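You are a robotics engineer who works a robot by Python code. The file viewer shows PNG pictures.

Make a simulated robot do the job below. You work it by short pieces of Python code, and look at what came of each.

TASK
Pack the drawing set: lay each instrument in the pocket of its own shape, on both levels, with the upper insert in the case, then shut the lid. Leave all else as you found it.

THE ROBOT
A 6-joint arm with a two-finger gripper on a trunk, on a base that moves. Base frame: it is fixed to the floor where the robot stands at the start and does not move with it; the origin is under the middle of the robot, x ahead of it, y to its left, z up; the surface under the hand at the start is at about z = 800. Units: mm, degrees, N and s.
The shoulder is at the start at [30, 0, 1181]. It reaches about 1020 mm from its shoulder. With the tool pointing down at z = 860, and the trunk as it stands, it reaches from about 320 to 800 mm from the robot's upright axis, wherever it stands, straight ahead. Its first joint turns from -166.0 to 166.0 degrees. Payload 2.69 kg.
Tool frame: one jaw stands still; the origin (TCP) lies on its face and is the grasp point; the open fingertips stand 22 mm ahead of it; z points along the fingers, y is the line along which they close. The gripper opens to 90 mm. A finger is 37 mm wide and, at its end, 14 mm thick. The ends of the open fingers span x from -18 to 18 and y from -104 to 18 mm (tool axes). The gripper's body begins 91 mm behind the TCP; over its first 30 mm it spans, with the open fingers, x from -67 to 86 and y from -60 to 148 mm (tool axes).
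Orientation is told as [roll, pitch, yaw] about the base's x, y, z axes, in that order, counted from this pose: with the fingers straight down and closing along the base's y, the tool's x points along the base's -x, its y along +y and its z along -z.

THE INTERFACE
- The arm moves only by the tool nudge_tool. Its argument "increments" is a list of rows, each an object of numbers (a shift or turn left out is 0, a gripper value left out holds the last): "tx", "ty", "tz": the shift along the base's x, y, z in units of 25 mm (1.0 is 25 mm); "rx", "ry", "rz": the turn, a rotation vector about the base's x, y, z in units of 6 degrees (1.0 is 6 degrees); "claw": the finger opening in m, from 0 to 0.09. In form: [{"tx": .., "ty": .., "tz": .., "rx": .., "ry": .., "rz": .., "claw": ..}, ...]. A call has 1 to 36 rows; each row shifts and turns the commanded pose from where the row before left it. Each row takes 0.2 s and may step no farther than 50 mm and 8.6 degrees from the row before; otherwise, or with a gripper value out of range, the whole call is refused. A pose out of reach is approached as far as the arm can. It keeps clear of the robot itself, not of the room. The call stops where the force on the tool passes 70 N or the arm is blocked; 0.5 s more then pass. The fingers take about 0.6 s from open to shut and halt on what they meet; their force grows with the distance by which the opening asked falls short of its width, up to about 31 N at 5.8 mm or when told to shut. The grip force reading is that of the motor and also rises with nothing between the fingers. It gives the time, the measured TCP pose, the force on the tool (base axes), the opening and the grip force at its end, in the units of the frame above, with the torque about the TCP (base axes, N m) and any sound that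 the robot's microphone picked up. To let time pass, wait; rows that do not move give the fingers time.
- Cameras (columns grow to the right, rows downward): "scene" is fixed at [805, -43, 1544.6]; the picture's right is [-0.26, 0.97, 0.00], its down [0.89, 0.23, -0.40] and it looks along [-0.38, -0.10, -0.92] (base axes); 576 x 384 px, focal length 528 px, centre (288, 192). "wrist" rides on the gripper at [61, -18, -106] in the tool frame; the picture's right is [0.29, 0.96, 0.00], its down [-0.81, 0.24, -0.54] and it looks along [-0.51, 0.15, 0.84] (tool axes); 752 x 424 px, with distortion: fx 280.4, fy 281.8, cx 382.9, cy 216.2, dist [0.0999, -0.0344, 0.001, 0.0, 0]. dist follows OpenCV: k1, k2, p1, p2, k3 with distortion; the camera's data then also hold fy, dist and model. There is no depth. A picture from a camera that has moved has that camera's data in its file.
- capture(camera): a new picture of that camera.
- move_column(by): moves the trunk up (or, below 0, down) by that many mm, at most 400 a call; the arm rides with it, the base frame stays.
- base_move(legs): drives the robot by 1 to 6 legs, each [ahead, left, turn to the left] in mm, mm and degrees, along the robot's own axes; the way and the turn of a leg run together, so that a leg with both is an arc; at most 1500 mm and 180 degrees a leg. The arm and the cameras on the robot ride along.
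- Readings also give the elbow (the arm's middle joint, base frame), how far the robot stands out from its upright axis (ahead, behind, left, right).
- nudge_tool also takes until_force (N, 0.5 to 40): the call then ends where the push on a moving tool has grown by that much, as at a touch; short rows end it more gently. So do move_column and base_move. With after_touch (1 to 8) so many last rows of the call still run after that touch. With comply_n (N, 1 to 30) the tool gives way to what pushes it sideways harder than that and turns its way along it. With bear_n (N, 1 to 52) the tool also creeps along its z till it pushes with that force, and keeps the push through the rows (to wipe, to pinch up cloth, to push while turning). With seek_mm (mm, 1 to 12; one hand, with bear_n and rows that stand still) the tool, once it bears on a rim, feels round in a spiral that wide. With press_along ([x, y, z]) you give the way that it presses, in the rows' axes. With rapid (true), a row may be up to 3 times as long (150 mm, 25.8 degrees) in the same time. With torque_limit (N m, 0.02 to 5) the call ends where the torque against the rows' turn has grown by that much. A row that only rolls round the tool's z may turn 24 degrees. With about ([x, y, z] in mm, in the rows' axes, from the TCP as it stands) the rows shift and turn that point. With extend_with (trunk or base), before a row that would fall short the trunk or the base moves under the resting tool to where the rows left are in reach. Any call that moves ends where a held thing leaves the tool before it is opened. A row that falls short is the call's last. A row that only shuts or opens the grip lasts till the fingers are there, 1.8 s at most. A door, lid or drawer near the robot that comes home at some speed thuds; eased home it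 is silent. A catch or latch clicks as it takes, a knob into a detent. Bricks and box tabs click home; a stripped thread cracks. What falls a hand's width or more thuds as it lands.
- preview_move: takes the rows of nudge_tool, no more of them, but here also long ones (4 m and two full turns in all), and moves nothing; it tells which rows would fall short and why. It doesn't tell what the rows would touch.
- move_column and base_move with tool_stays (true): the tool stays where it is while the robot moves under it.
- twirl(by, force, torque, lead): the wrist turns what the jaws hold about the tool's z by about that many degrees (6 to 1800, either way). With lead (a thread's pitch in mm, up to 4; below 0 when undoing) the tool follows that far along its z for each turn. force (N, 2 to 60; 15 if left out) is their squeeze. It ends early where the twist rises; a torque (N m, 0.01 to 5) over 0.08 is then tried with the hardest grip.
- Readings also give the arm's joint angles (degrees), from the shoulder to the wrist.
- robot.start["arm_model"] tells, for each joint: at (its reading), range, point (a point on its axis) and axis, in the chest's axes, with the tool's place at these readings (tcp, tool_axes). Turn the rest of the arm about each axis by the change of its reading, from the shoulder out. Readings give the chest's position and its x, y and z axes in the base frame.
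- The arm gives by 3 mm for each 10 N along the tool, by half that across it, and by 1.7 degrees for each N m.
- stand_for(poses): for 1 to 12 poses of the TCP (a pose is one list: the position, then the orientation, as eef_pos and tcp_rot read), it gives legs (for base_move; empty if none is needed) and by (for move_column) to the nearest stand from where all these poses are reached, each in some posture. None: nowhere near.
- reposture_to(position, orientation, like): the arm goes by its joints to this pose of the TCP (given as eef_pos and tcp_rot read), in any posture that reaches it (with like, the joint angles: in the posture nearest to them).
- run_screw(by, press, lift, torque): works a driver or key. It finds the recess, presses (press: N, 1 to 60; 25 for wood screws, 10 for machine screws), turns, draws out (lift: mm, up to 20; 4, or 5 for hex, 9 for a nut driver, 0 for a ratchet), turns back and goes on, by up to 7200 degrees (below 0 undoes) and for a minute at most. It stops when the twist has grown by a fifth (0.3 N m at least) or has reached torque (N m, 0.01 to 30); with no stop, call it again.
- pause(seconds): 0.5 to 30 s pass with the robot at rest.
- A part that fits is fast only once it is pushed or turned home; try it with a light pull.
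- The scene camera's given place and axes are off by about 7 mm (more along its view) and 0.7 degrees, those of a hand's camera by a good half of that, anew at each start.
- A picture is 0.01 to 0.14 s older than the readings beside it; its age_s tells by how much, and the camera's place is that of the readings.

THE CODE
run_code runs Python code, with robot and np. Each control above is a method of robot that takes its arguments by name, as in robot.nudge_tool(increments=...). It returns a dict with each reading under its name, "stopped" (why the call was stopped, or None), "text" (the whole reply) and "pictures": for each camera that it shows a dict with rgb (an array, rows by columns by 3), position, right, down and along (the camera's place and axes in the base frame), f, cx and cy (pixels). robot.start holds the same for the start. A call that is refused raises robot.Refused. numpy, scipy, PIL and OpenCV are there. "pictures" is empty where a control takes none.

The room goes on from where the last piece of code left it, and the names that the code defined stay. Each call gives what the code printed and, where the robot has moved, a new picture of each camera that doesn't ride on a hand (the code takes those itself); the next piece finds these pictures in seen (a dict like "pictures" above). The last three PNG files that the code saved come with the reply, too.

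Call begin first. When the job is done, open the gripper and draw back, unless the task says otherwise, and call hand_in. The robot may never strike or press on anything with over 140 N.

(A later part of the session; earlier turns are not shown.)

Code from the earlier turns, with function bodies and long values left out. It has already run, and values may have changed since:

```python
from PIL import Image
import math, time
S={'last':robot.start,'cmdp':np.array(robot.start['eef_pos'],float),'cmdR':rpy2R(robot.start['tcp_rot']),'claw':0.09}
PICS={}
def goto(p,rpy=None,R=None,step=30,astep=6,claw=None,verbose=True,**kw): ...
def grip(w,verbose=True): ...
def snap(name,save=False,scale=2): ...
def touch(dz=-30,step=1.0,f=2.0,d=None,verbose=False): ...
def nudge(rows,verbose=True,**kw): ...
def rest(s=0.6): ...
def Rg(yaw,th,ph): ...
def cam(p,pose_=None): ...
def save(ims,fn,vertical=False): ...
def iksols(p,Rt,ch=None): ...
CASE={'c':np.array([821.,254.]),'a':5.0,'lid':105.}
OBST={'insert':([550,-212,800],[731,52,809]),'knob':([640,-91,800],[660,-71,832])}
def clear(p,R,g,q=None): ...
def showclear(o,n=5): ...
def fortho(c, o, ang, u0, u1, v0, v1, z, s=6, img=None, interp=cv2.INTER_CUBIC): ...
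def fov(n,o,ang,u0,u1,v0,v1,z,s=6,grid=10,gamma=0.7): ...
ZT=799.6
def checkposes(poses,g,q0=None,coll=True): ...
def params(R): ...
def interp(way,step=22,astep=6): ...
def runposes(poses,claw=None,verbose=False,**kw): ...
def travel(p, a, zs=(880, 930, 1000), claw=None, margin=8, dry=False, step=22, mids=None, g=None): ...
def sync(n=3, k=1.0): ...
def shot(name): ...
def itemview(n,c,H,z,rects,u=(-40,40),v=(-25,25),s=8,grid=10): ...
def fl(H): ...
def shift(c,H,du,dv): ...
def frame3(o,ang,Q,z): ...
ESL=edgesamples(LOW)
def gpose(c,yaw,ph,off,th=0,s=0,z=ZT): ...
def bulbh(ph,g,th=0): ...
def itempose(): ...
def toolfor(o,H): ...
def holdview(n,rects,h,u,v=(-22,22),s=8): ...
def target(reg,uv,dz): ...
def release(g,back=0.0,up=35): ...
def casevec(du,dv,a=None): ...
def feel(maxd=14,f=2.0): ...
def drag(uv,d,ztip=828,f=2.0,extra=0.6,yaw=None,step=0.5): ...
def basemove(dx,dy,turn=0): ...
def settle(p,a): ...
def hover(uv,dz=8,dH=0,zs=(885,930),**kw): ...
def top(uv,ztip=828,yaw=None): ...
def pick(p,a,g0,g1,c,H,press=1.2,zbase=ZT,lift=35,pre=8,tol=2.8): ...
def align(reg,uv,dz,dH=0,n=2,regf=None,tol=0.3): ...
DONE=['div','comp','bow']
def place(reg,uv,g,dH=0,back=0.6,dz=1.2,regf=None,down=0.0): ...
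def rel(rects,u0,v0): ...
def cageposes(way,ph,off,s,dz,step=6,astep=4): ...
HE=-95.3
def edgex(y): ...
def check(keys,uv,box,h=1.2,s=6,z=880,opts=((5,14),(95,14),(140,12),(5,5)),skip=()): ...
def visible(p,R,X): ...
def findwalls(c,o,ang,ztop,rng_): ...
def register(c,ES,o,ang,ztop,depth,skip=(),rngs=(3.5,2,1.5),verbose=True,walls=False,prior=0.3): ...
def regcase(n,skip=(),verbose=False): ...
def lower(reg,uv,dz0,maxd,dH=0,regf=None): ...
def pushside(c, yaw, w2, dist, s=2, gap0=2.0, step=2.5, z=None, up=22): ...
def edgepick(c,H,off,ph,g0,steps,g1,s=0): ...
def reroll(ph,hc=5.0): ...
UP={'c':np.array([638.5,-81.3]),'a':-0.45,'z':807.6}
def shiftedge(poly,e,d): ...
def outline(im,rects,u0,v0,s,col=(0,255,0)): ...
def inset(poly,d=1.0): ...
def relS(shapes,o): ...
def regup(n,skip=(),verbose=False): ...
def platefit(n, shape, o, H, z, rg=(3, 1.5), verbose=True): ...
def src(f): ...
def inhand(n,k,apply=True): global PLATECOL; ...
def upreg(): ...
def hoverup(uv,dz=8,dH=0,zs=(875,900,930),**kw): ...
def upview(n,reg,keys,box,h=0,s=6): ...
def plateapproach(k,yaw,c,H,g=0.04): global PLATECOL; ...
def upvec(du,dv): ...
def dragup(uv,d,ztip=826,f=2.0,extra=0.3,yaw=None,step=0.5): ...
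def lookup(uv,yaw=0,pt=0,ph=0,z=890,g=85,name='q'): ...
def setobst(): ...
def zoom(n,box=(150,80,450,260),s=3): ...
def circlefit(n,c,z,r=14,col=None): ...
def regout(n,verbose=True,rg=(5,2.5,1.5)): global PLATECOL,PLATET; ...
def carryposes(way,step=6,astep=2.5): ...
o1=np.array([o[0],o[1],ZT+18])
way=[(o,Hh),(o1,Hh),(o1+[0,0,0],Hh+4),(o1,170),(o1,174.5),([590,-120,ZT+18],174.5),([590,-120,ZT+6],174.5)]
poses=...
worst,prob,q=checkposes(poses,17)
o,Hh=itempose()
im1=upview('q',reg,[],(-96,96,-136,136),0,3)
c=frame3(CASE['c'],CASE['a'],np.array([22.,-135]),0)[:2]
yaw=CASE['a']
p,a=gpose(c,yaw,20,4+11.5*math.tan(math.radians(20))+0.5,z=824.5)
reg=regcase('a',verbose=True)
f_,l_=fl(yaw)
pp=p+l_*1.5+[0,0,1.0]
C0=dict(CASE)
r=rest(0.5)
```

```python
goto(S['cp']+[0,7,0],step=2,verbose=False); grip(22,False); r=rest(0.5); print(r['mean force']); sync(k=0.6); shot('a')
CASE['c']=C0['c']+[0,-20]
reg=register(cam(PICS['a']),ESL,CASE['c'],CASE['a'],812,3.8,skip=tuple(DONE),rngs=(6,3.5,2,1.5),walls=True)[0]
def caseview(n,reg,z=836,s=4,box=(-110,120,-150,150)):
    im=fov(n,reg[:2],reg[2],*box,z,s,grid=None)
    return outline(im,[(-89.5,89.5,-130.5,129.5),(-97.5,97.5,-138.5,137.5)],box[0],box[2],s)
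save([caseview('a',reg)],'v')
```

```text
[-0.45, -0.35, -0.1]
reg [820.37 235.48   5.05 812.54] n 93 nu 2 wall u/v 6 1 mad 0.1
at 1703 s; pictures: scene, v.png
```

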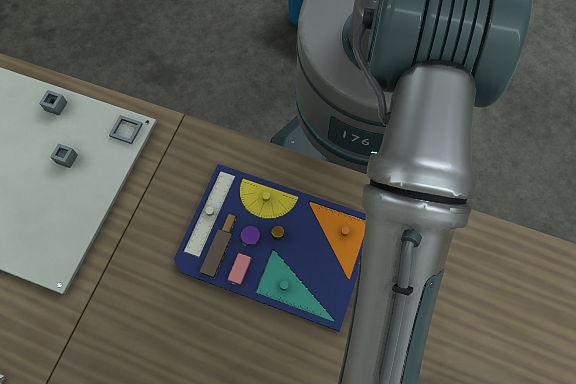

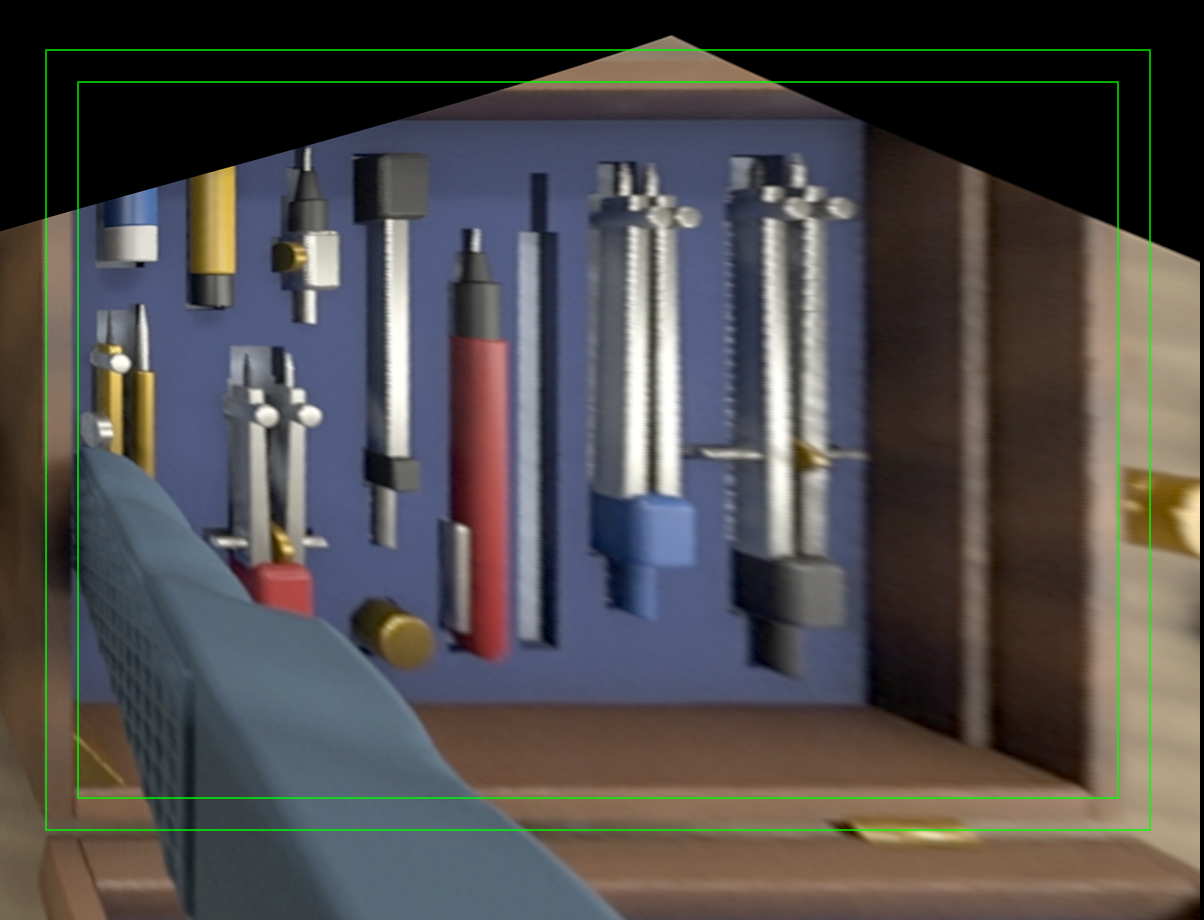

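```python
CASE['c']=np.array(reg[:2]); CASE['a']=float(reg[2])
X=frame3(CASE['c'],CASE['a'],np.array([22.,-127.0]),824.5+22); a=np.array([CASE['a'],0,0]); print(showclear(clear(X,Rg(*a),22),8))
goto(S['cp']+[0,0,16],step=5,verbose=False); runposes(interp([(S['cp'],params(S['cR'])),(X+[0,0,16],a)],10,4)); settle(X+[0,0,16],a)
r=touch(-16,step=1.0,f=2.0); r=rest(0.5); print(r['eef_pos'],X,r['mean force'])
assert r['eef_pos'][2]<X[2]+2.5
shot('h2'); P0=S['cp'].copy()
for i in range(2):
    r=goto(S['cp']+[0,-42,0],step=3,verbose=False); print(r['eef_pos'],r['ft_force'],r['torque'],r['stopped'])
r=rest(0.5); print(r['mean force'],r['torque']); shot('h3')
save([np.array(Image.fromarray(PICS[n]['rgb'])) for n in ('h2','h3')],'v',True)
```

```text
[(('fix', 'cright'), 2.5), (('jaw', 'cright'), 11.6), (('fix', 'cfloor'), 12.5), (('fix', 'table'), 24.9), (('jaw', 'cfloor'), 25.0), (('jaw', 'table'), 30.1), (('body', 'lid'), 34.9), (('fix', 'cfar'), 50.0)]
[853.1, 110.6, 847.5] [853.47 110.9  846.5 ] [0.07, 0.27, 0.16]
[854.6, 71.8, 847.3] [0.2, 7.1, 1.6] [0.11, -0.03, -0.02] None
[853.4, 30.5, 849.0] [-0.7, 8.3, 2.2] [0.12, 0.05, -0.01] None
[-0.97, 8.52, 1.8] [0.14, 0.02, 0.05]
at 1717 s; pictures: scene, v.png
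```

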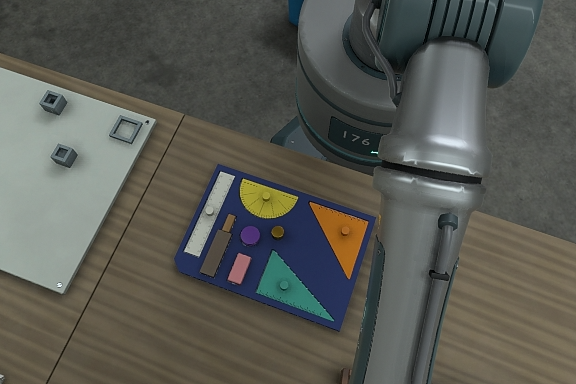

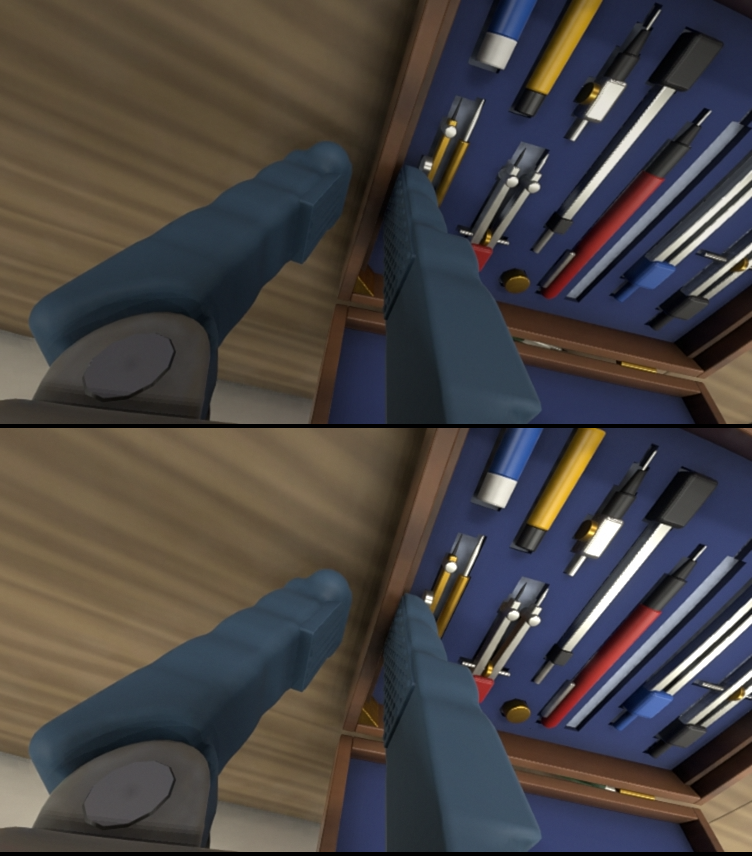

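```python
for i in range(3):
    r=goto(S['cp']+[0,-60,0],step=3.5,verbose=False); print(r['eef_pos'],r['ft_force'],r['torque'],r['stopped'])
    assert not r['stopped'] and r['eef_pos'][2]<852
goto(S['cp']+[0,7,0],step=2,verbose=False); r=rest(0.5); print(r['mean force'])
CASE['c']=CASE['c']+[0,-264+3.5+3]
goto(S['cp']+[-10,0,35],step=6,verbose=False); sync(k=0.6); shot('a')
reg=register(cam(PICS['a']),ESL,CASE['c'],CASE['a'],812,3.8,skip=tuple(DONE),rngs=(6,3.5,2,1.5),walls=True)[0]
save([caseview('a',reg,834)],'v')
```

```text
[853.4, -28.9, 846.7] [-0.3, 7.6, 1.2] [0.11, 0.03, 0.02] None
[853.3, -88.6, 848.0] [0.2, 7.9, 2.8] [0.09, -0.05, -0.01] None
[852.6, -149.7, 847.2] [0.0, 7.2, 1.1] [0.12, -0.06, 0.0] None
[-0.03, 0.3, -0.25]
reg [820.34 -21.6    5.29 812.71] n 118 nu 0 wall u/v 0 30 mad 0.05
at 1733 s; pictures: scene, v.png
```

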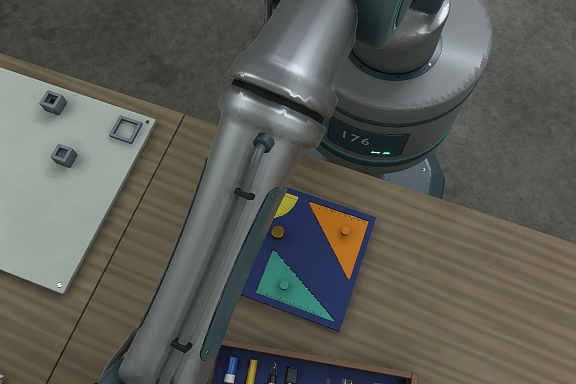

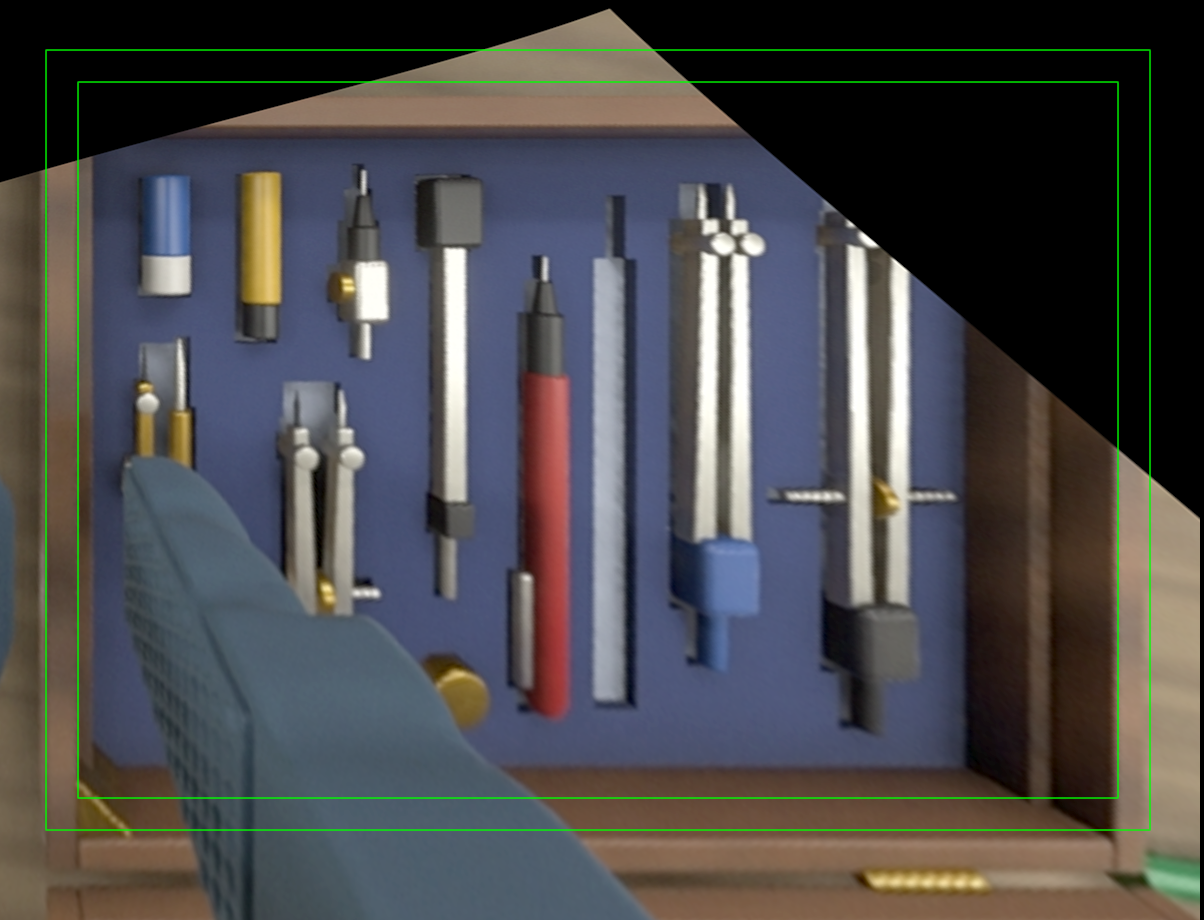

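```python
CASE['c']=shift(reg[:2],reg[2],10.5,0); CASE['a']=float(reg[2])
reg=regcase('a',verbose=True); CASE['c']=np.array(reg[:2]); CASE['a']=float(reg[2]); print(CASE)
travel([700,100,930],[-20,0,10],claw=0.05,zs=(930,))
basemove(0,200)
travel([880,250,900],[-92,0,18],claw=0.05,zs=(930,)); sync(k=0.7); shot('a')
Image.fromarray(PICS['a']['rgb']).resize((1128,636),Image.LANCZOS).save('a.png')
save([np.rot90(fov('a',[944,236],-93,-100,100,-60,60,ZT+5,5))],'v')
```

```text
reg [830.8  -20.28   5.32 812.35] n 131 nu 4 wall u/v 43 30 mad 0.06
{'c': array([830.8 , -20.28]), 'a': 5.3206345825236525, 'lid': 105.0}
base [154.8, 177.5, -0.1] None
at 1743 s; pictures: scene, a.png, v.png
```

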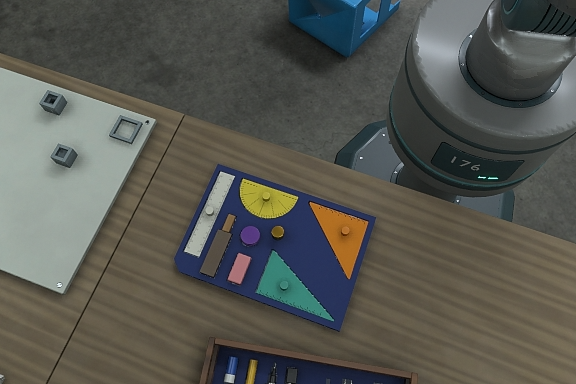

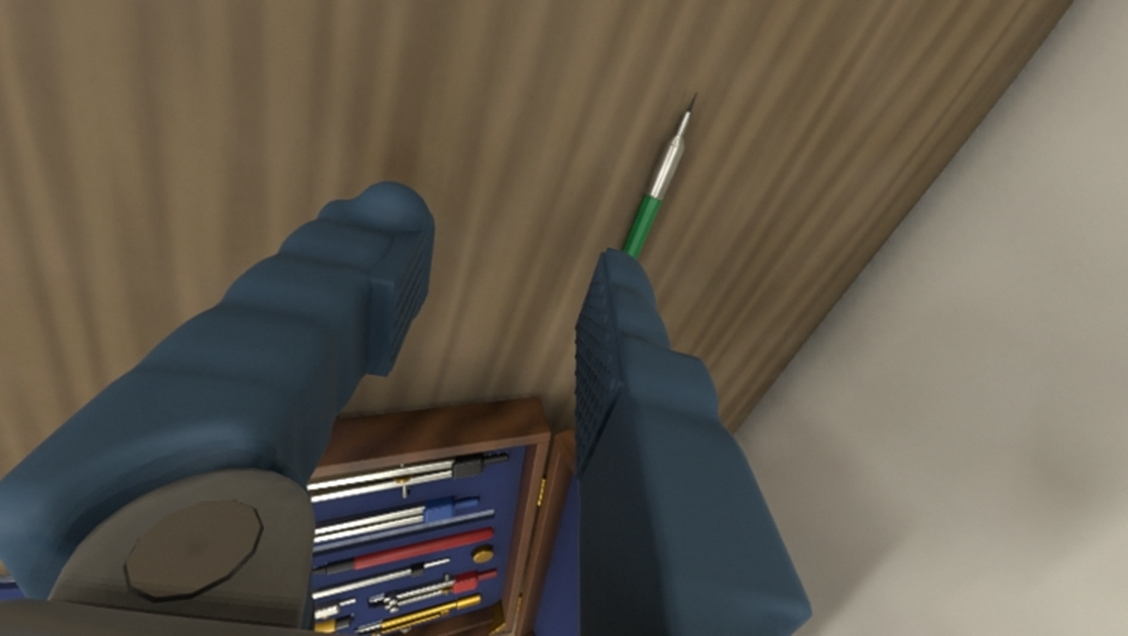

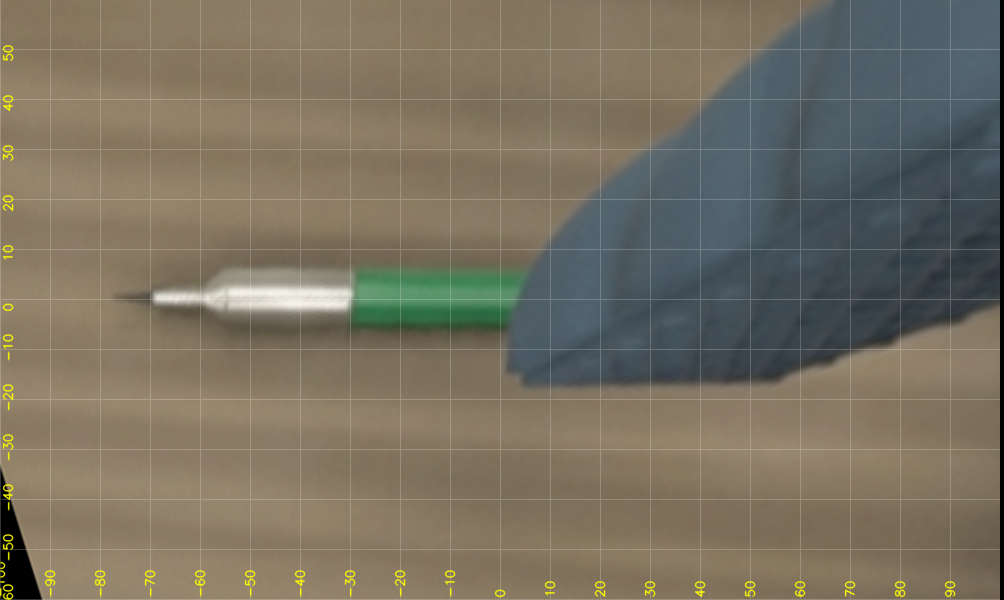

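```python
c=np.array([944.2,236.]); H=-93; yaw=H
p,a=gpose(c,yaw,19,9.0); print(p,showclear(clear(p,Rg(*a),14,iksols(p,Rg(*a))[0]),6),[q.round(0) for q in iksols(p,Rg(*a))][:1])
travel(p+[0,0,25],a,claw=0.04,zs=(900,)); settle(p+[0,0,25],a); shot('a')
PEN=[(-72,-54,-2,2),(-54,72.5,-5,5)]
Image.fromarray(PICS['a']['rgb']).resize((1504,848),Image.LANCZOS).save('a.png')
save([np.rot90(fov('a',c,H,-85,85,-15,15,ZT+h,8)) for h in (5,10)],'v',True)
```

```text
[946.03 235.9  820.4 ] [(('jaw', 'table'), -1.8), (('fix', 'table'), 0.0), (('body', 'lid'), 34.2), (('body', 'back'), 55.4), (('body', 'table'), 70.9), (('fix', 'lid'), 84.4)] [array([ -5.,  52.,   0.,  69.,  -4.,  40., 100.])]
at 1746 s; pictures: scene, a.png, v.png
```

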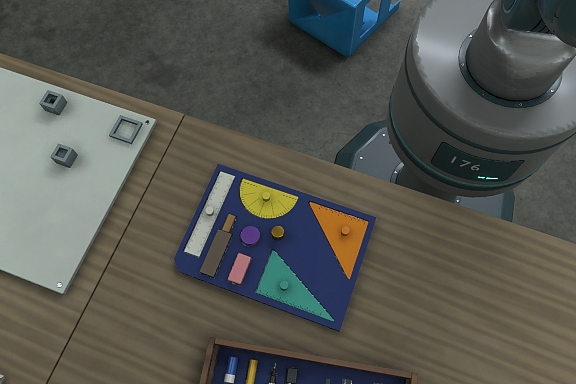

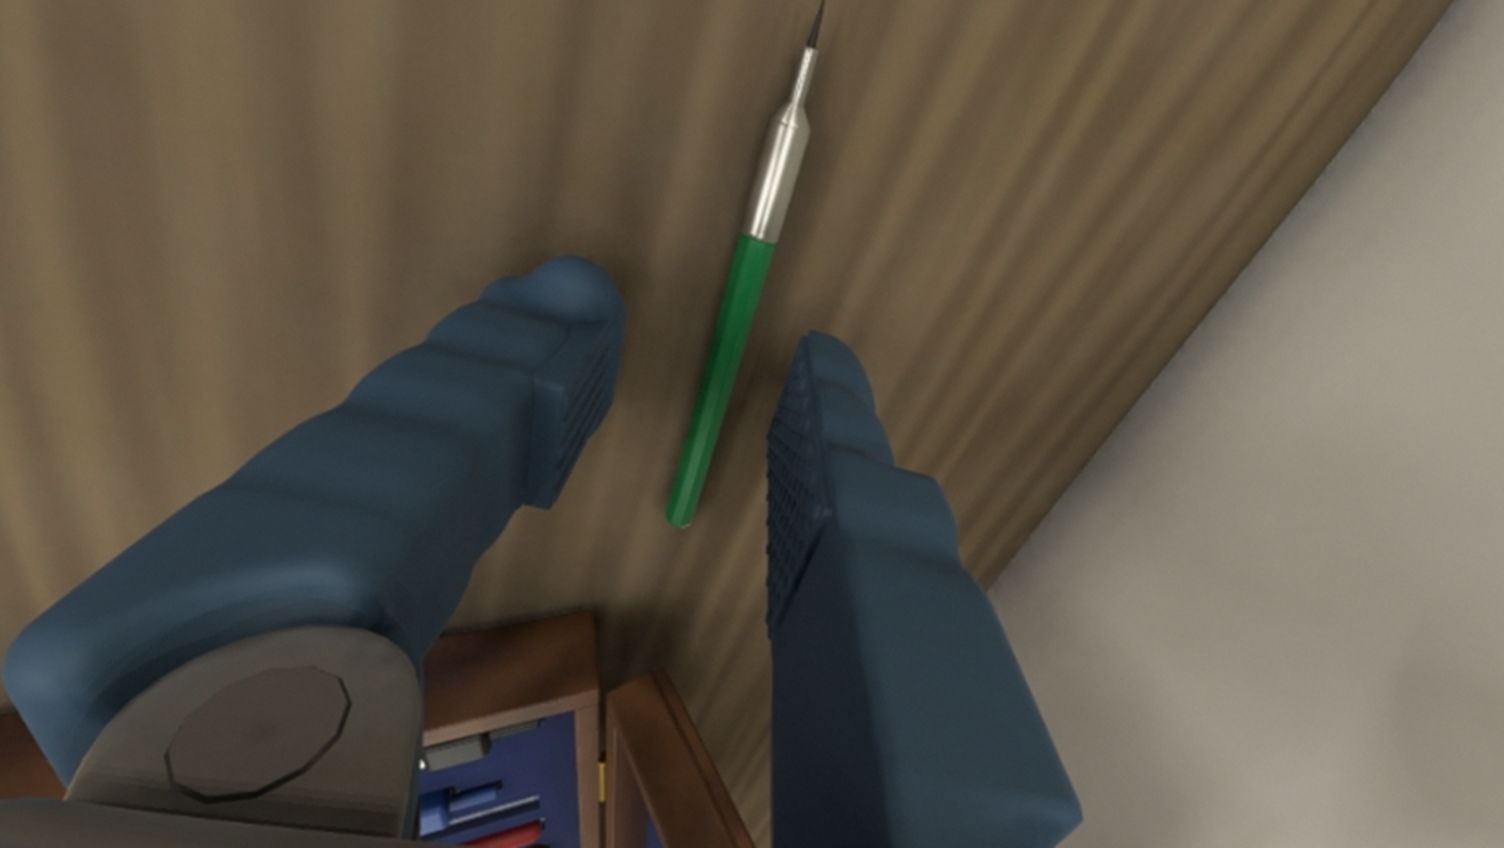

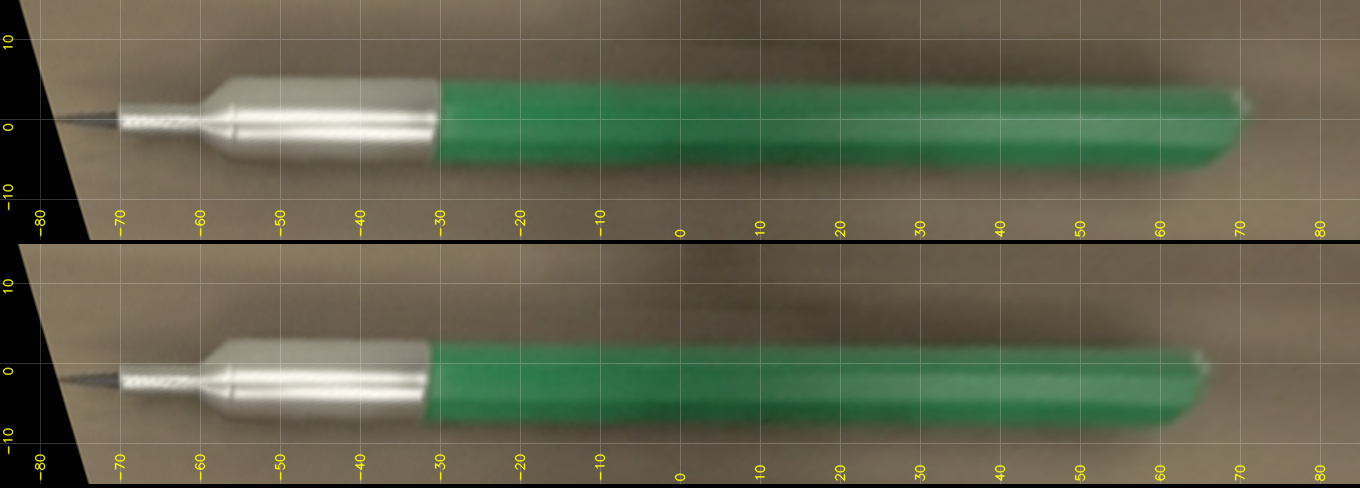

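```python
c=shift(c,H,-6.4,-0.5); H=H-0.5; yaw=H
PEN=[(-71.4,-53.7,-1.6,1.6),(-53.7,72.4,-5,5)]
for ph in (20,22,24): print(ph,[(g,round(bulbh(ph,g),1)) for g in (6,7,9,11,12)])
p,a=gpose(c,yaw,22,5+7.07*math.tan(math.radians(22))+0.4,s=0)
try:
    pick(p,a,11,3.5,c,H,press=3.5,lift=0,tol=4.0)
    goto(S['cp']+[0,0,10],step=1.5,verbose=False); r=rest(0.5); print('lifted',r['finger_gap'],r['grasp_force'])
except RuntimeError as e: print('fail',e)
shot('h3')
save([zoom(n,(250,40,480,280),2) for n in ('h1','h2','h3')],'v')
```

```text
20 [(6, np.float64(2.9)), (7, np.float64(2.2)), (9, np.float64(0.8)), (11, np.float64(-0.5)), (12, np.float64(-1.1))]
22 [(6, np.float64(2.1)), (7, np.float64(1.4)), (9, np.float64(-0.0)), (11, np.float64(-1.4)), (12, np.float64(-2.1))]
24 [(6, np.float64(1.3)), (7, np.float64(0.6)), (9, np.float64(-0.9)), (11, np.float64(-2.3)), (12, np.float64(-3.0))]
touch z 820.5 avg 820.26 planned 820.0 gap 3.9 gf 11.4 F [-1.35, -0.58, 7.4]
lifted 3.9 11.1
at 1757 s; pictures: scene, v.png
```

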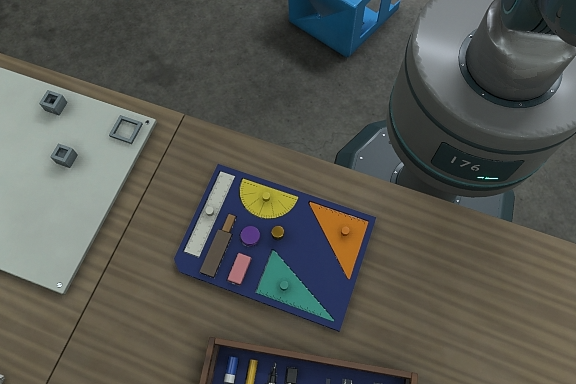

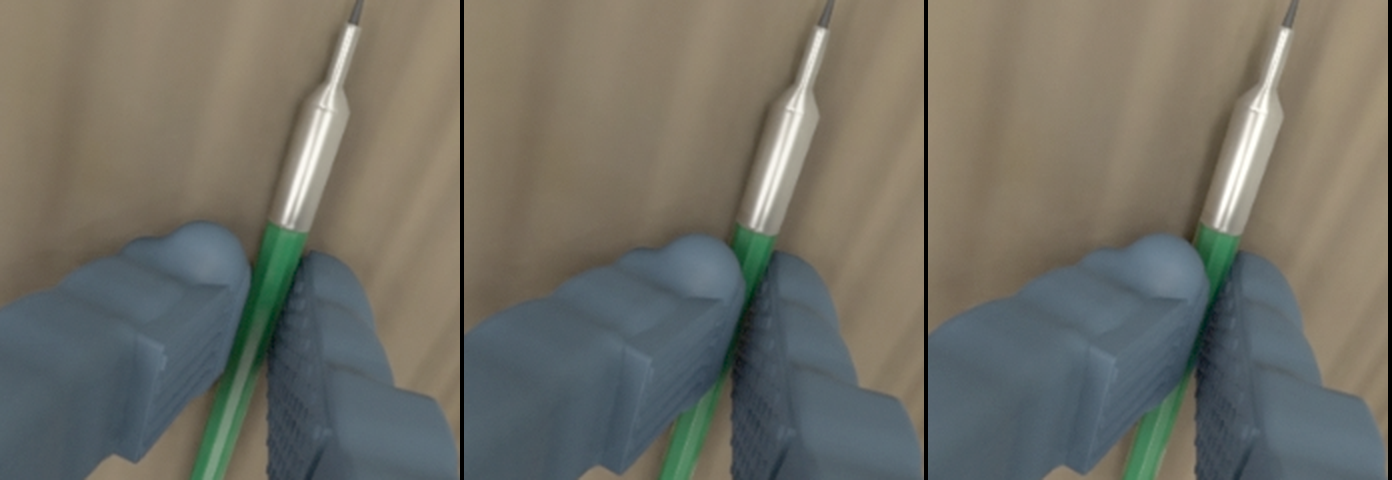

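```python
r=rest(3); print(r['finger_gap'],r['grasp_force']); shot('h4')
goto(S['cp']+[-20,0,10],step=4,verbose=False); r=rest(3); print(r['finger_gap'],r['grasp_force'],r['eef_pos']); shot('h5')
save([np.rot90(holdview(n,PEN,5,(-80,80),(-15,15),8)) for n in ('h2','h3','h4','h5')],'v',True)
Image.fromarray(PICS['h5']['rgb']).resize((1128,636),Image.LANCZOS).save('a.png')
```

```text
3.1 0.1
RESYNC [ 19.7   1.1 -10.5] [-0.  -0.2  0. ] stopped in row 2: the held thing left the tool; the commanded pose is now the measured one
3.1 0.1 [943.8, 243.5, 826.5]
at 1763 s; pictures: scene, v.png, a.png
```

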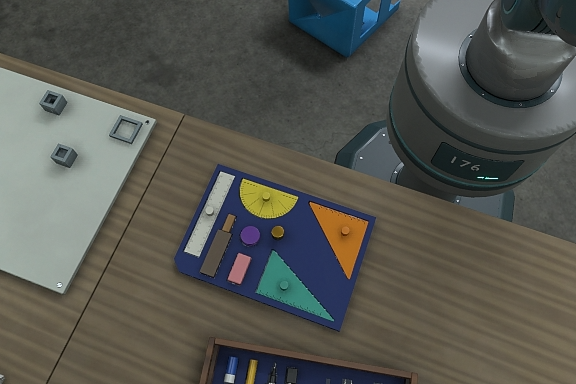

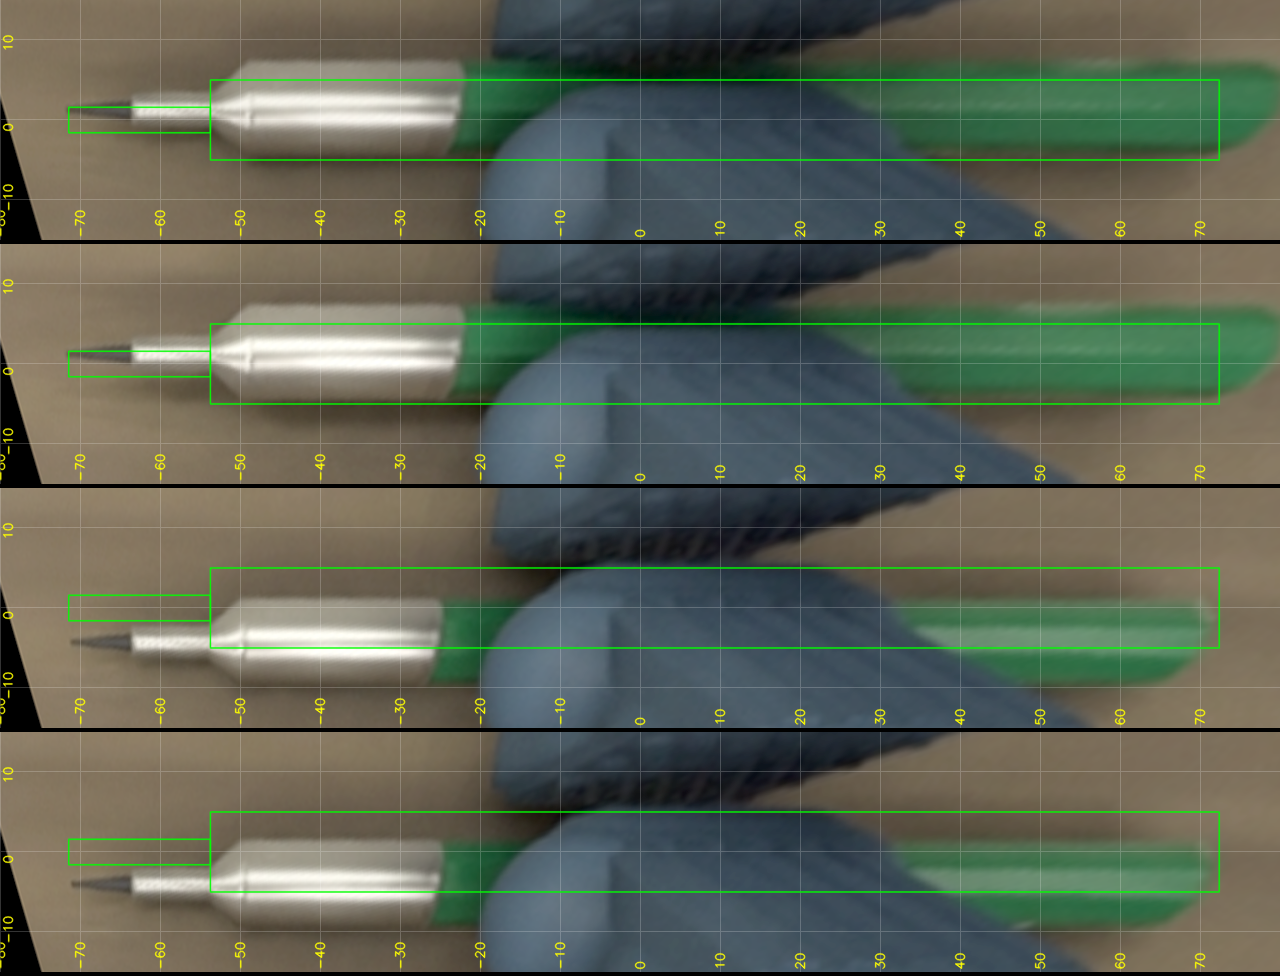

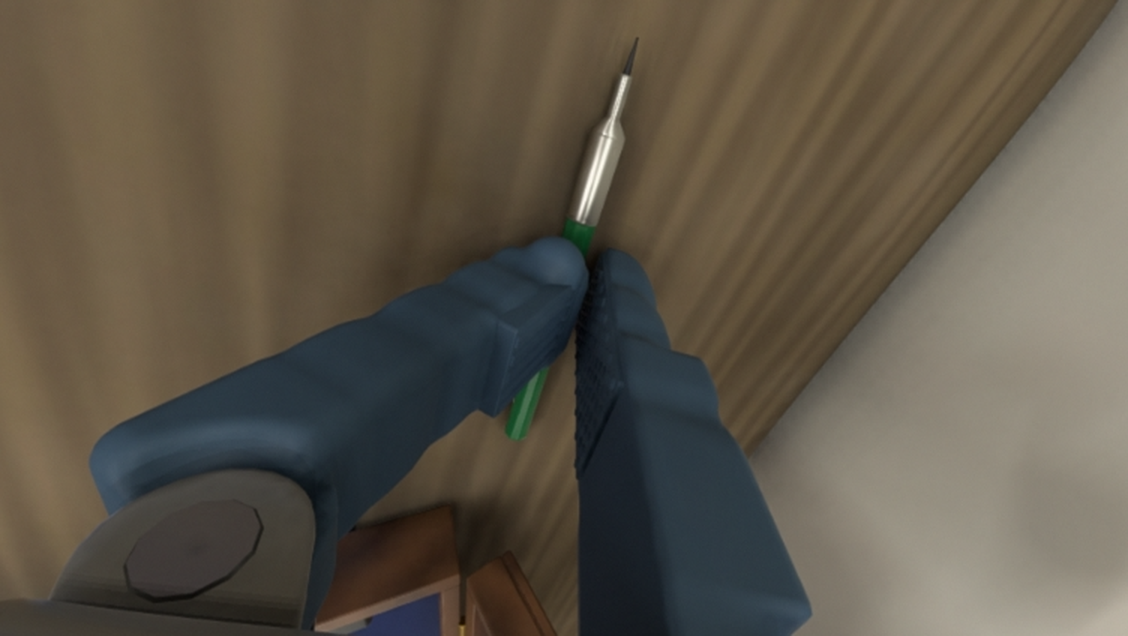

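```python
goto(S['cp']+[0,0,18],step=5,verbose=False); grip(40,False); sync(k=0.7); shot('a')
def penfit(n,c,H,z=ZT+5,ur=(-20,65),verbose=True,vr=14):
    s=6; im=fortho(cam(PICS[n]),c,H,-90,90,-vr,vr,z,s).astype(float); m=(im[...,1]>im[...,0]*1.3)&(im[...,1]>im[...,2]*1.12)
    us=(np.arange(m.shape[0])+.5)/s-90; vs=(np.arange(m.shape[1])+.5)/s-vr; w=m.sum(1)/s; ok=(w>8.5)&(w<13)&(us>ur[0])&(us<ur[1])
    cv=(m*vs).sum(1)/np.maximum(m.sum(1),1); k_=np.polyfit(us[ok],cv[ok],1); u0=us[w>6].min()
    if verbose: print('pen: start',round(u0,1),'dv',round(k_[1],2),'dH',round(math.degrees(k_[0]),2),'w',np.median(w[ok]).round(1),'n',ok.sum())
    return u0+23.7,k_[1],math.degrees(k_[0])
du,dv,dH=penfit('a',c,H); c=shift(c,H,du,dv); H+=dH; print(c,H)
save([np.rot90(itemview('a',c,H,ZT+5,PEN,(-80,80),(-15,15),8))],'v')
```

```text
pen: start -23.2 dv -1.93 dH -0.05 w 10.5 n 510
[942.08 242.09] -93.55156989845409
at 1766 s; pictures: scene, v.png
```

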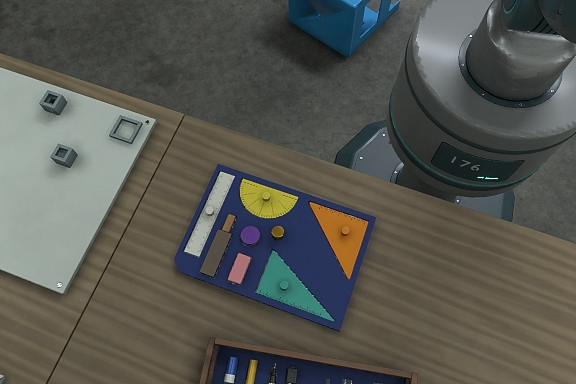

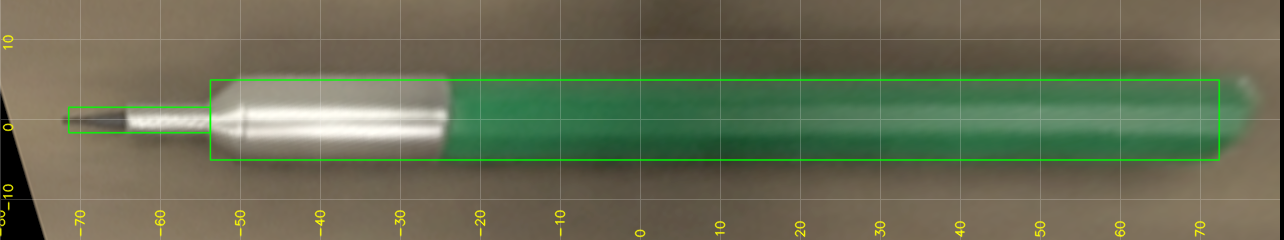

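```python
yaw=H; PH=11; OFF=5+7*math.tan(math.radians(PH))
p,a=gpose(c,yaw,PH,OFF+2.5,s=-4); R=Rg(*a); sol=iksols(p,R); print(showclear(clear(p,R,18,sol[0]),6),sol[0].round(0),bulbh(PH,18))
goto(p+[0,0,20],R=R,claw=0.018,verbose=False); grip(18,False); goto(p+[0,0,6],step=4,verbose=False)
r=touch(-10,step=0.6,f=2.0); r=rest(0.5); print(r['eef_pos'],p)
assert abs(r['eef_pos'][2]-p[2])<2.5
goto(S['cp']+[0,0,1.2],verbose=False); dz=S['cp'][2]-p[2]; print(dz)
f_,l_=fl(yaw); c1=c-100*l_[:2]
runposes(cageposes([(c+2.5*l_[:2],yaw),(c-5*l_[:2],yaw)],PH,OFF,-4,dz,step=1.5)+cageposes([(c-5*l_[:2],yaw),(c1,yaw)],PH,OFF,-4,dz,step=4)); r=rest(0.5); print(r['eef_pos'],r['mean force']); shot('a')
save([np.rot90(itemview('a',c1,yaw,ZT+5,PEN,(-85,85),(-20,20),7))],'v')
```

```text
[(('fix', 'table'), 0.0), (('jaw', 'table'), 0.4), (('body', 'back'), 39.1), (('body', 'lid'), 52.0), (('arm', 'lid'), 76.3), (('body', 'table'), 83.0)] [ -5.  56.   0.  58.  -2.  55. 100.] 0.4033548697712632
[948.0, 246.2, 821.6] [946.98 245.79 821.2 ]
1.604201964151457
[845.4, 250.5, 823.2] [-0.23, -0.23, 0.31]
at 1780 s; pictures: scene, v.png
```

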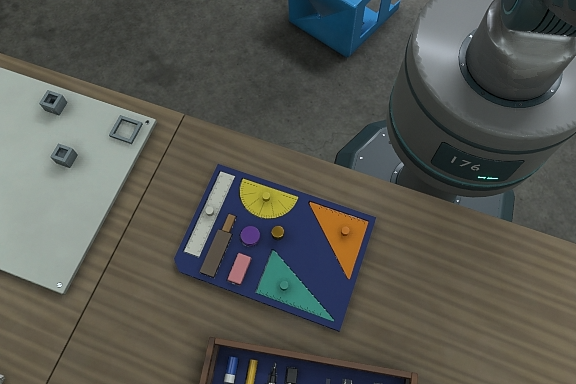

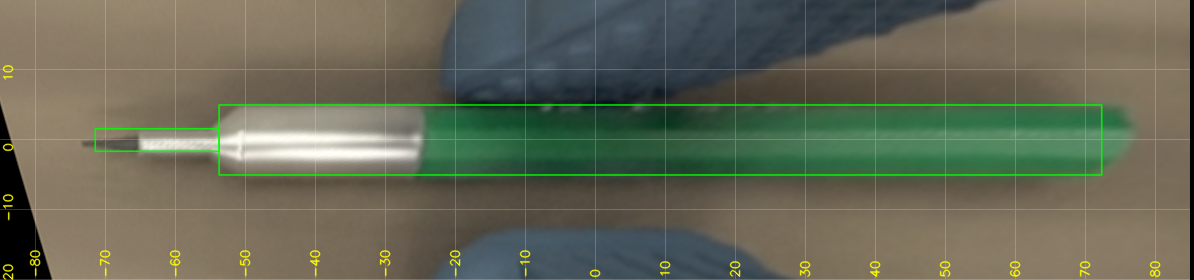

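```python
c2=np.array([635.,263]); 
poses=cageposes([(c1,yaw),(c2,HE)],PH,OFF,-4,dz,step=5); worst,prob,q=checkposes(poses,18); print(prob,q.round(0),showclear(worst,4))
runposes(poses); r=rest(0.5); print(r['eef_pos'],r['mean force']); shot('a'); yaw=HE
f_,l_=fl(yaw); goto(S['cp']+l_*3,verbose=False); goto(S['cp']+[0,0,25],step=5,verbose=False); grip(40,False); sync(k=0.7); shot('b')
du,dv,dH=penfit('b',c2,yaw); PENPOS=(shift(c2,yaw,du,dv),yaw+dH); print(PENPOS)
save([np.rot90(itemview(n,c2,yaw,ZT+5,PEN,(-85,85),(-20,20),7)) for n in 'ab'],'v',True)
```

```text
[] [-12.  20.   0. 127.  -8.  23. 115.] [(('fix', 'table'), 1.6), (('jaw', 'table'), 2.0), (('body', 'lid'), 46.8), (('body', 'table'), 84.6)]
[638.1, 263.3, 823.0] [-0.24, -0.05, -0.34]
pen: start -24.6 dv 0.56 dH 0.28 w 10.0 n 510
(array([635.63, 263.83]), -95.020970800452)
at 1793 s; pictures: scene, v.png
```

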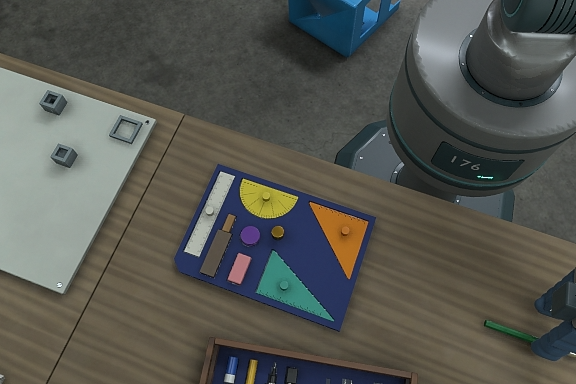

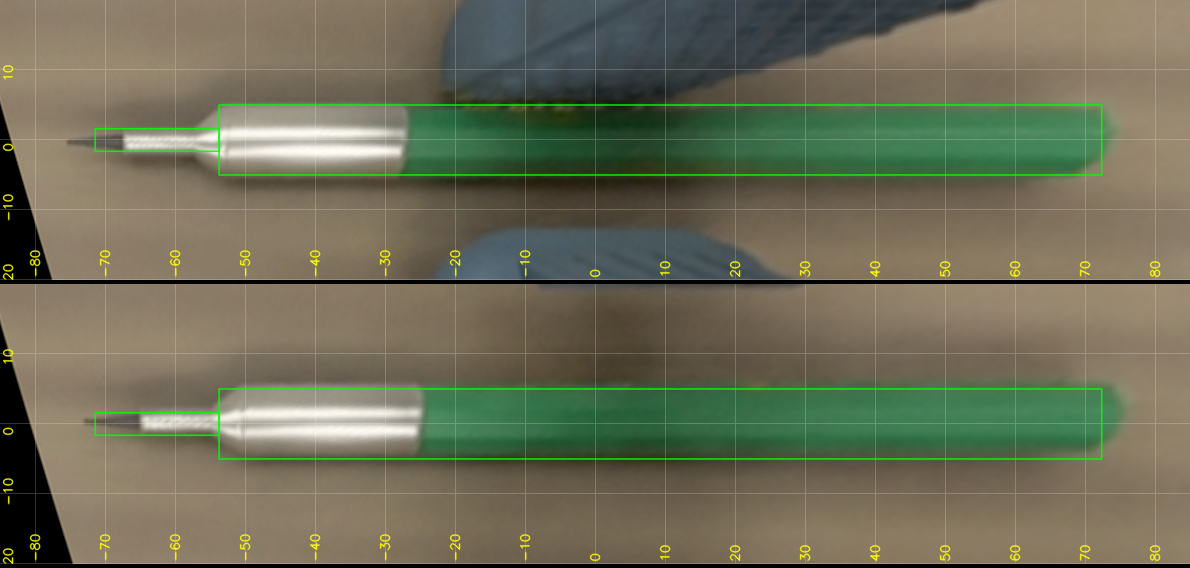

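```python
OBST['pen']=([620,185,800],[650,340,810])
X=frame3(CASE['c'],CASE['a'],np.array([-5.,110.5]),824.5+22); a=np.array([CASE['a']+88,0,0]); R=Rg(*a); sol=iksols(X,R); print(showclear(clear(X,R,2,sol[0]),8),sol[0].round(0))
travel(X+[0,0,30],a,claw=0.002,zs=(900,930)); settle(X+[0,0,30],a); shot('a'); reg=regcase('a',verbose=True)
save([caseview('a',np.array([*CASE['c'],CASE['a']]),834)],'v')
```

```text
[(('fix', 'cleft'), 1.0), (('jaw', 'cleft'), 4.3), (('fix', 'cfloor'), 12.5), (('jaw', 'cfloor'), 23.8), (('fix', 'table'), 24.9), (('jaw', 'table'), 36.2), (('body', 'lid'), 60.3), (('jaw', 'lid'), 61.7)] [   8.   42.    0.   81.    0.   57. -102.]
reg [831.56 -18.75   5.26 811.75] n 26 nu 0 wall u/v 70 37 mad 0.05
at 1803 s; pictures: scene, v.png
```

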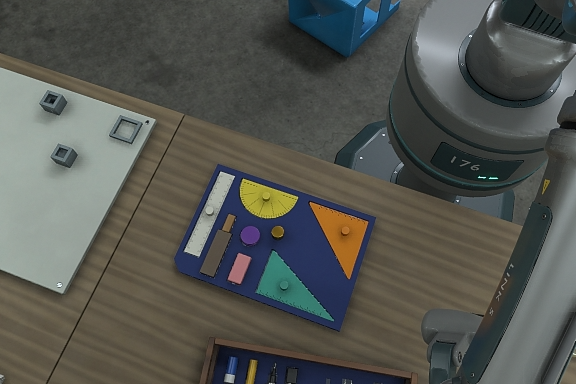

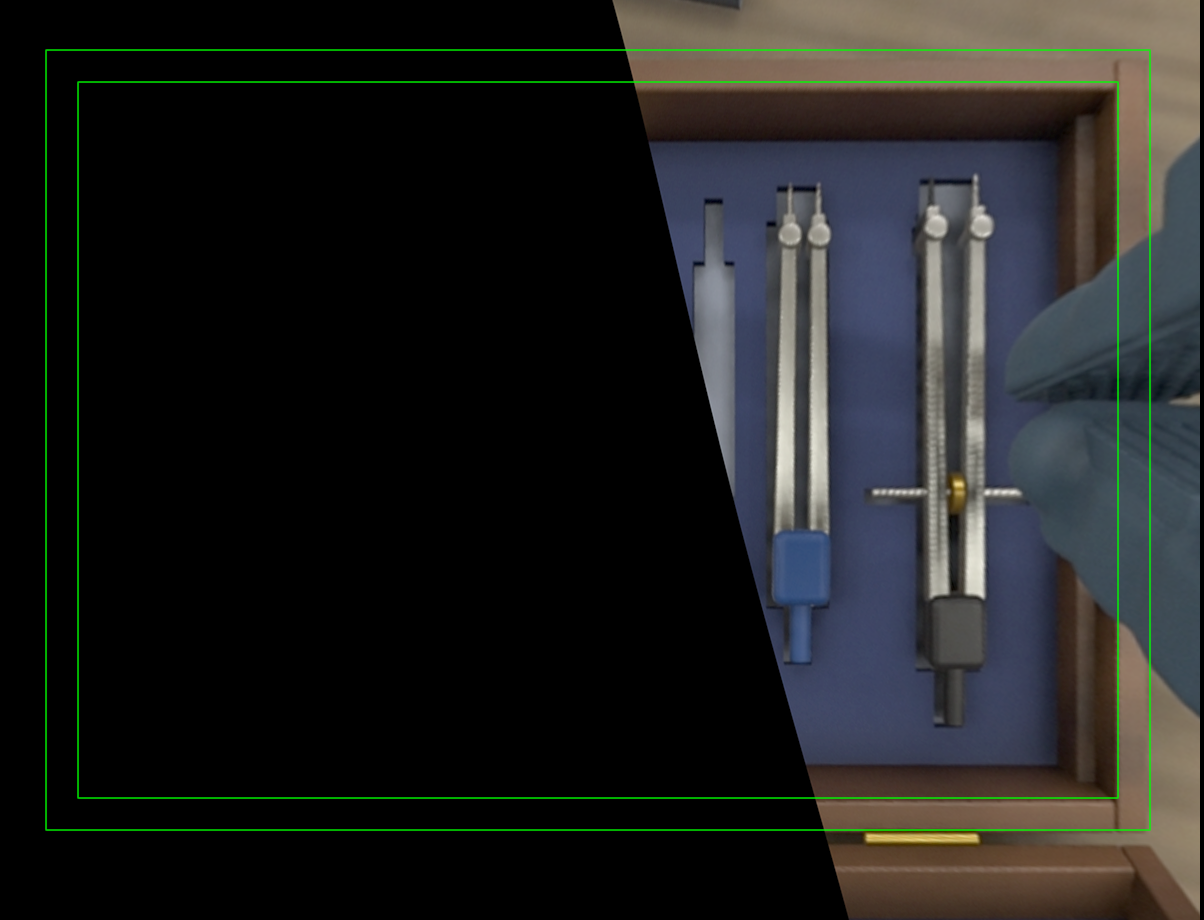

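```python
goto(X+[0,0,16],step=5,verbose=False)
r=touch(-16,step=1.0,f=2.0); r=rest(0.5); print(r['eef_pos'],X,r['mean force'])
assert r['eef_pos'][2]<X[2]+2.5
shot('h2'); P0=S['cp'].copy()
r=goto(S['cp']+[0,12,0],step=1.5,verbose=False); print(r['eef_pos'],r['ft_force'],r['torque'],r['stopped'])
for i in range(2):
    r=goto(S['cp']+[0,60,0],step=3.5,verbose=False); print(r['eef_pos'],r['ft_force'],r['torque'],r['stopped'])
    assert not r['stopped'] and r['eef_pos'][2]<852
r=rest(0.5); sync(k=0.0); p_=snap('h3'); p_['best']=p_['tcp']
CASE['c']=CASE['c']+[0,124]
save([caseview('h3',np.array([*CASE['c'],CASE['a']]),834,3)],'v')
Image.fromarray(PICS['h3']['rgb']).save('a.png')
```

```text
[815.6, 88.2, 847.3] [815.57  89.28 846.5 ] [0.2, 0.35, -0.16]
[815.9, 97.1, 847.6] [1.1, -7.0, 0.6] [-0.09, 0.02, 0.0] None
[816.5, 157.1, 847.7] [0.8, -8.1, 1.7] [-0.1, -0.04, 0.0] None
[816.1, 216.8, 849.5] [-0.4, -7.6, 1.5] [-0.08, -0.01, -0.01] None
at 1819 s; pictures: scene, v.png, a.png
```

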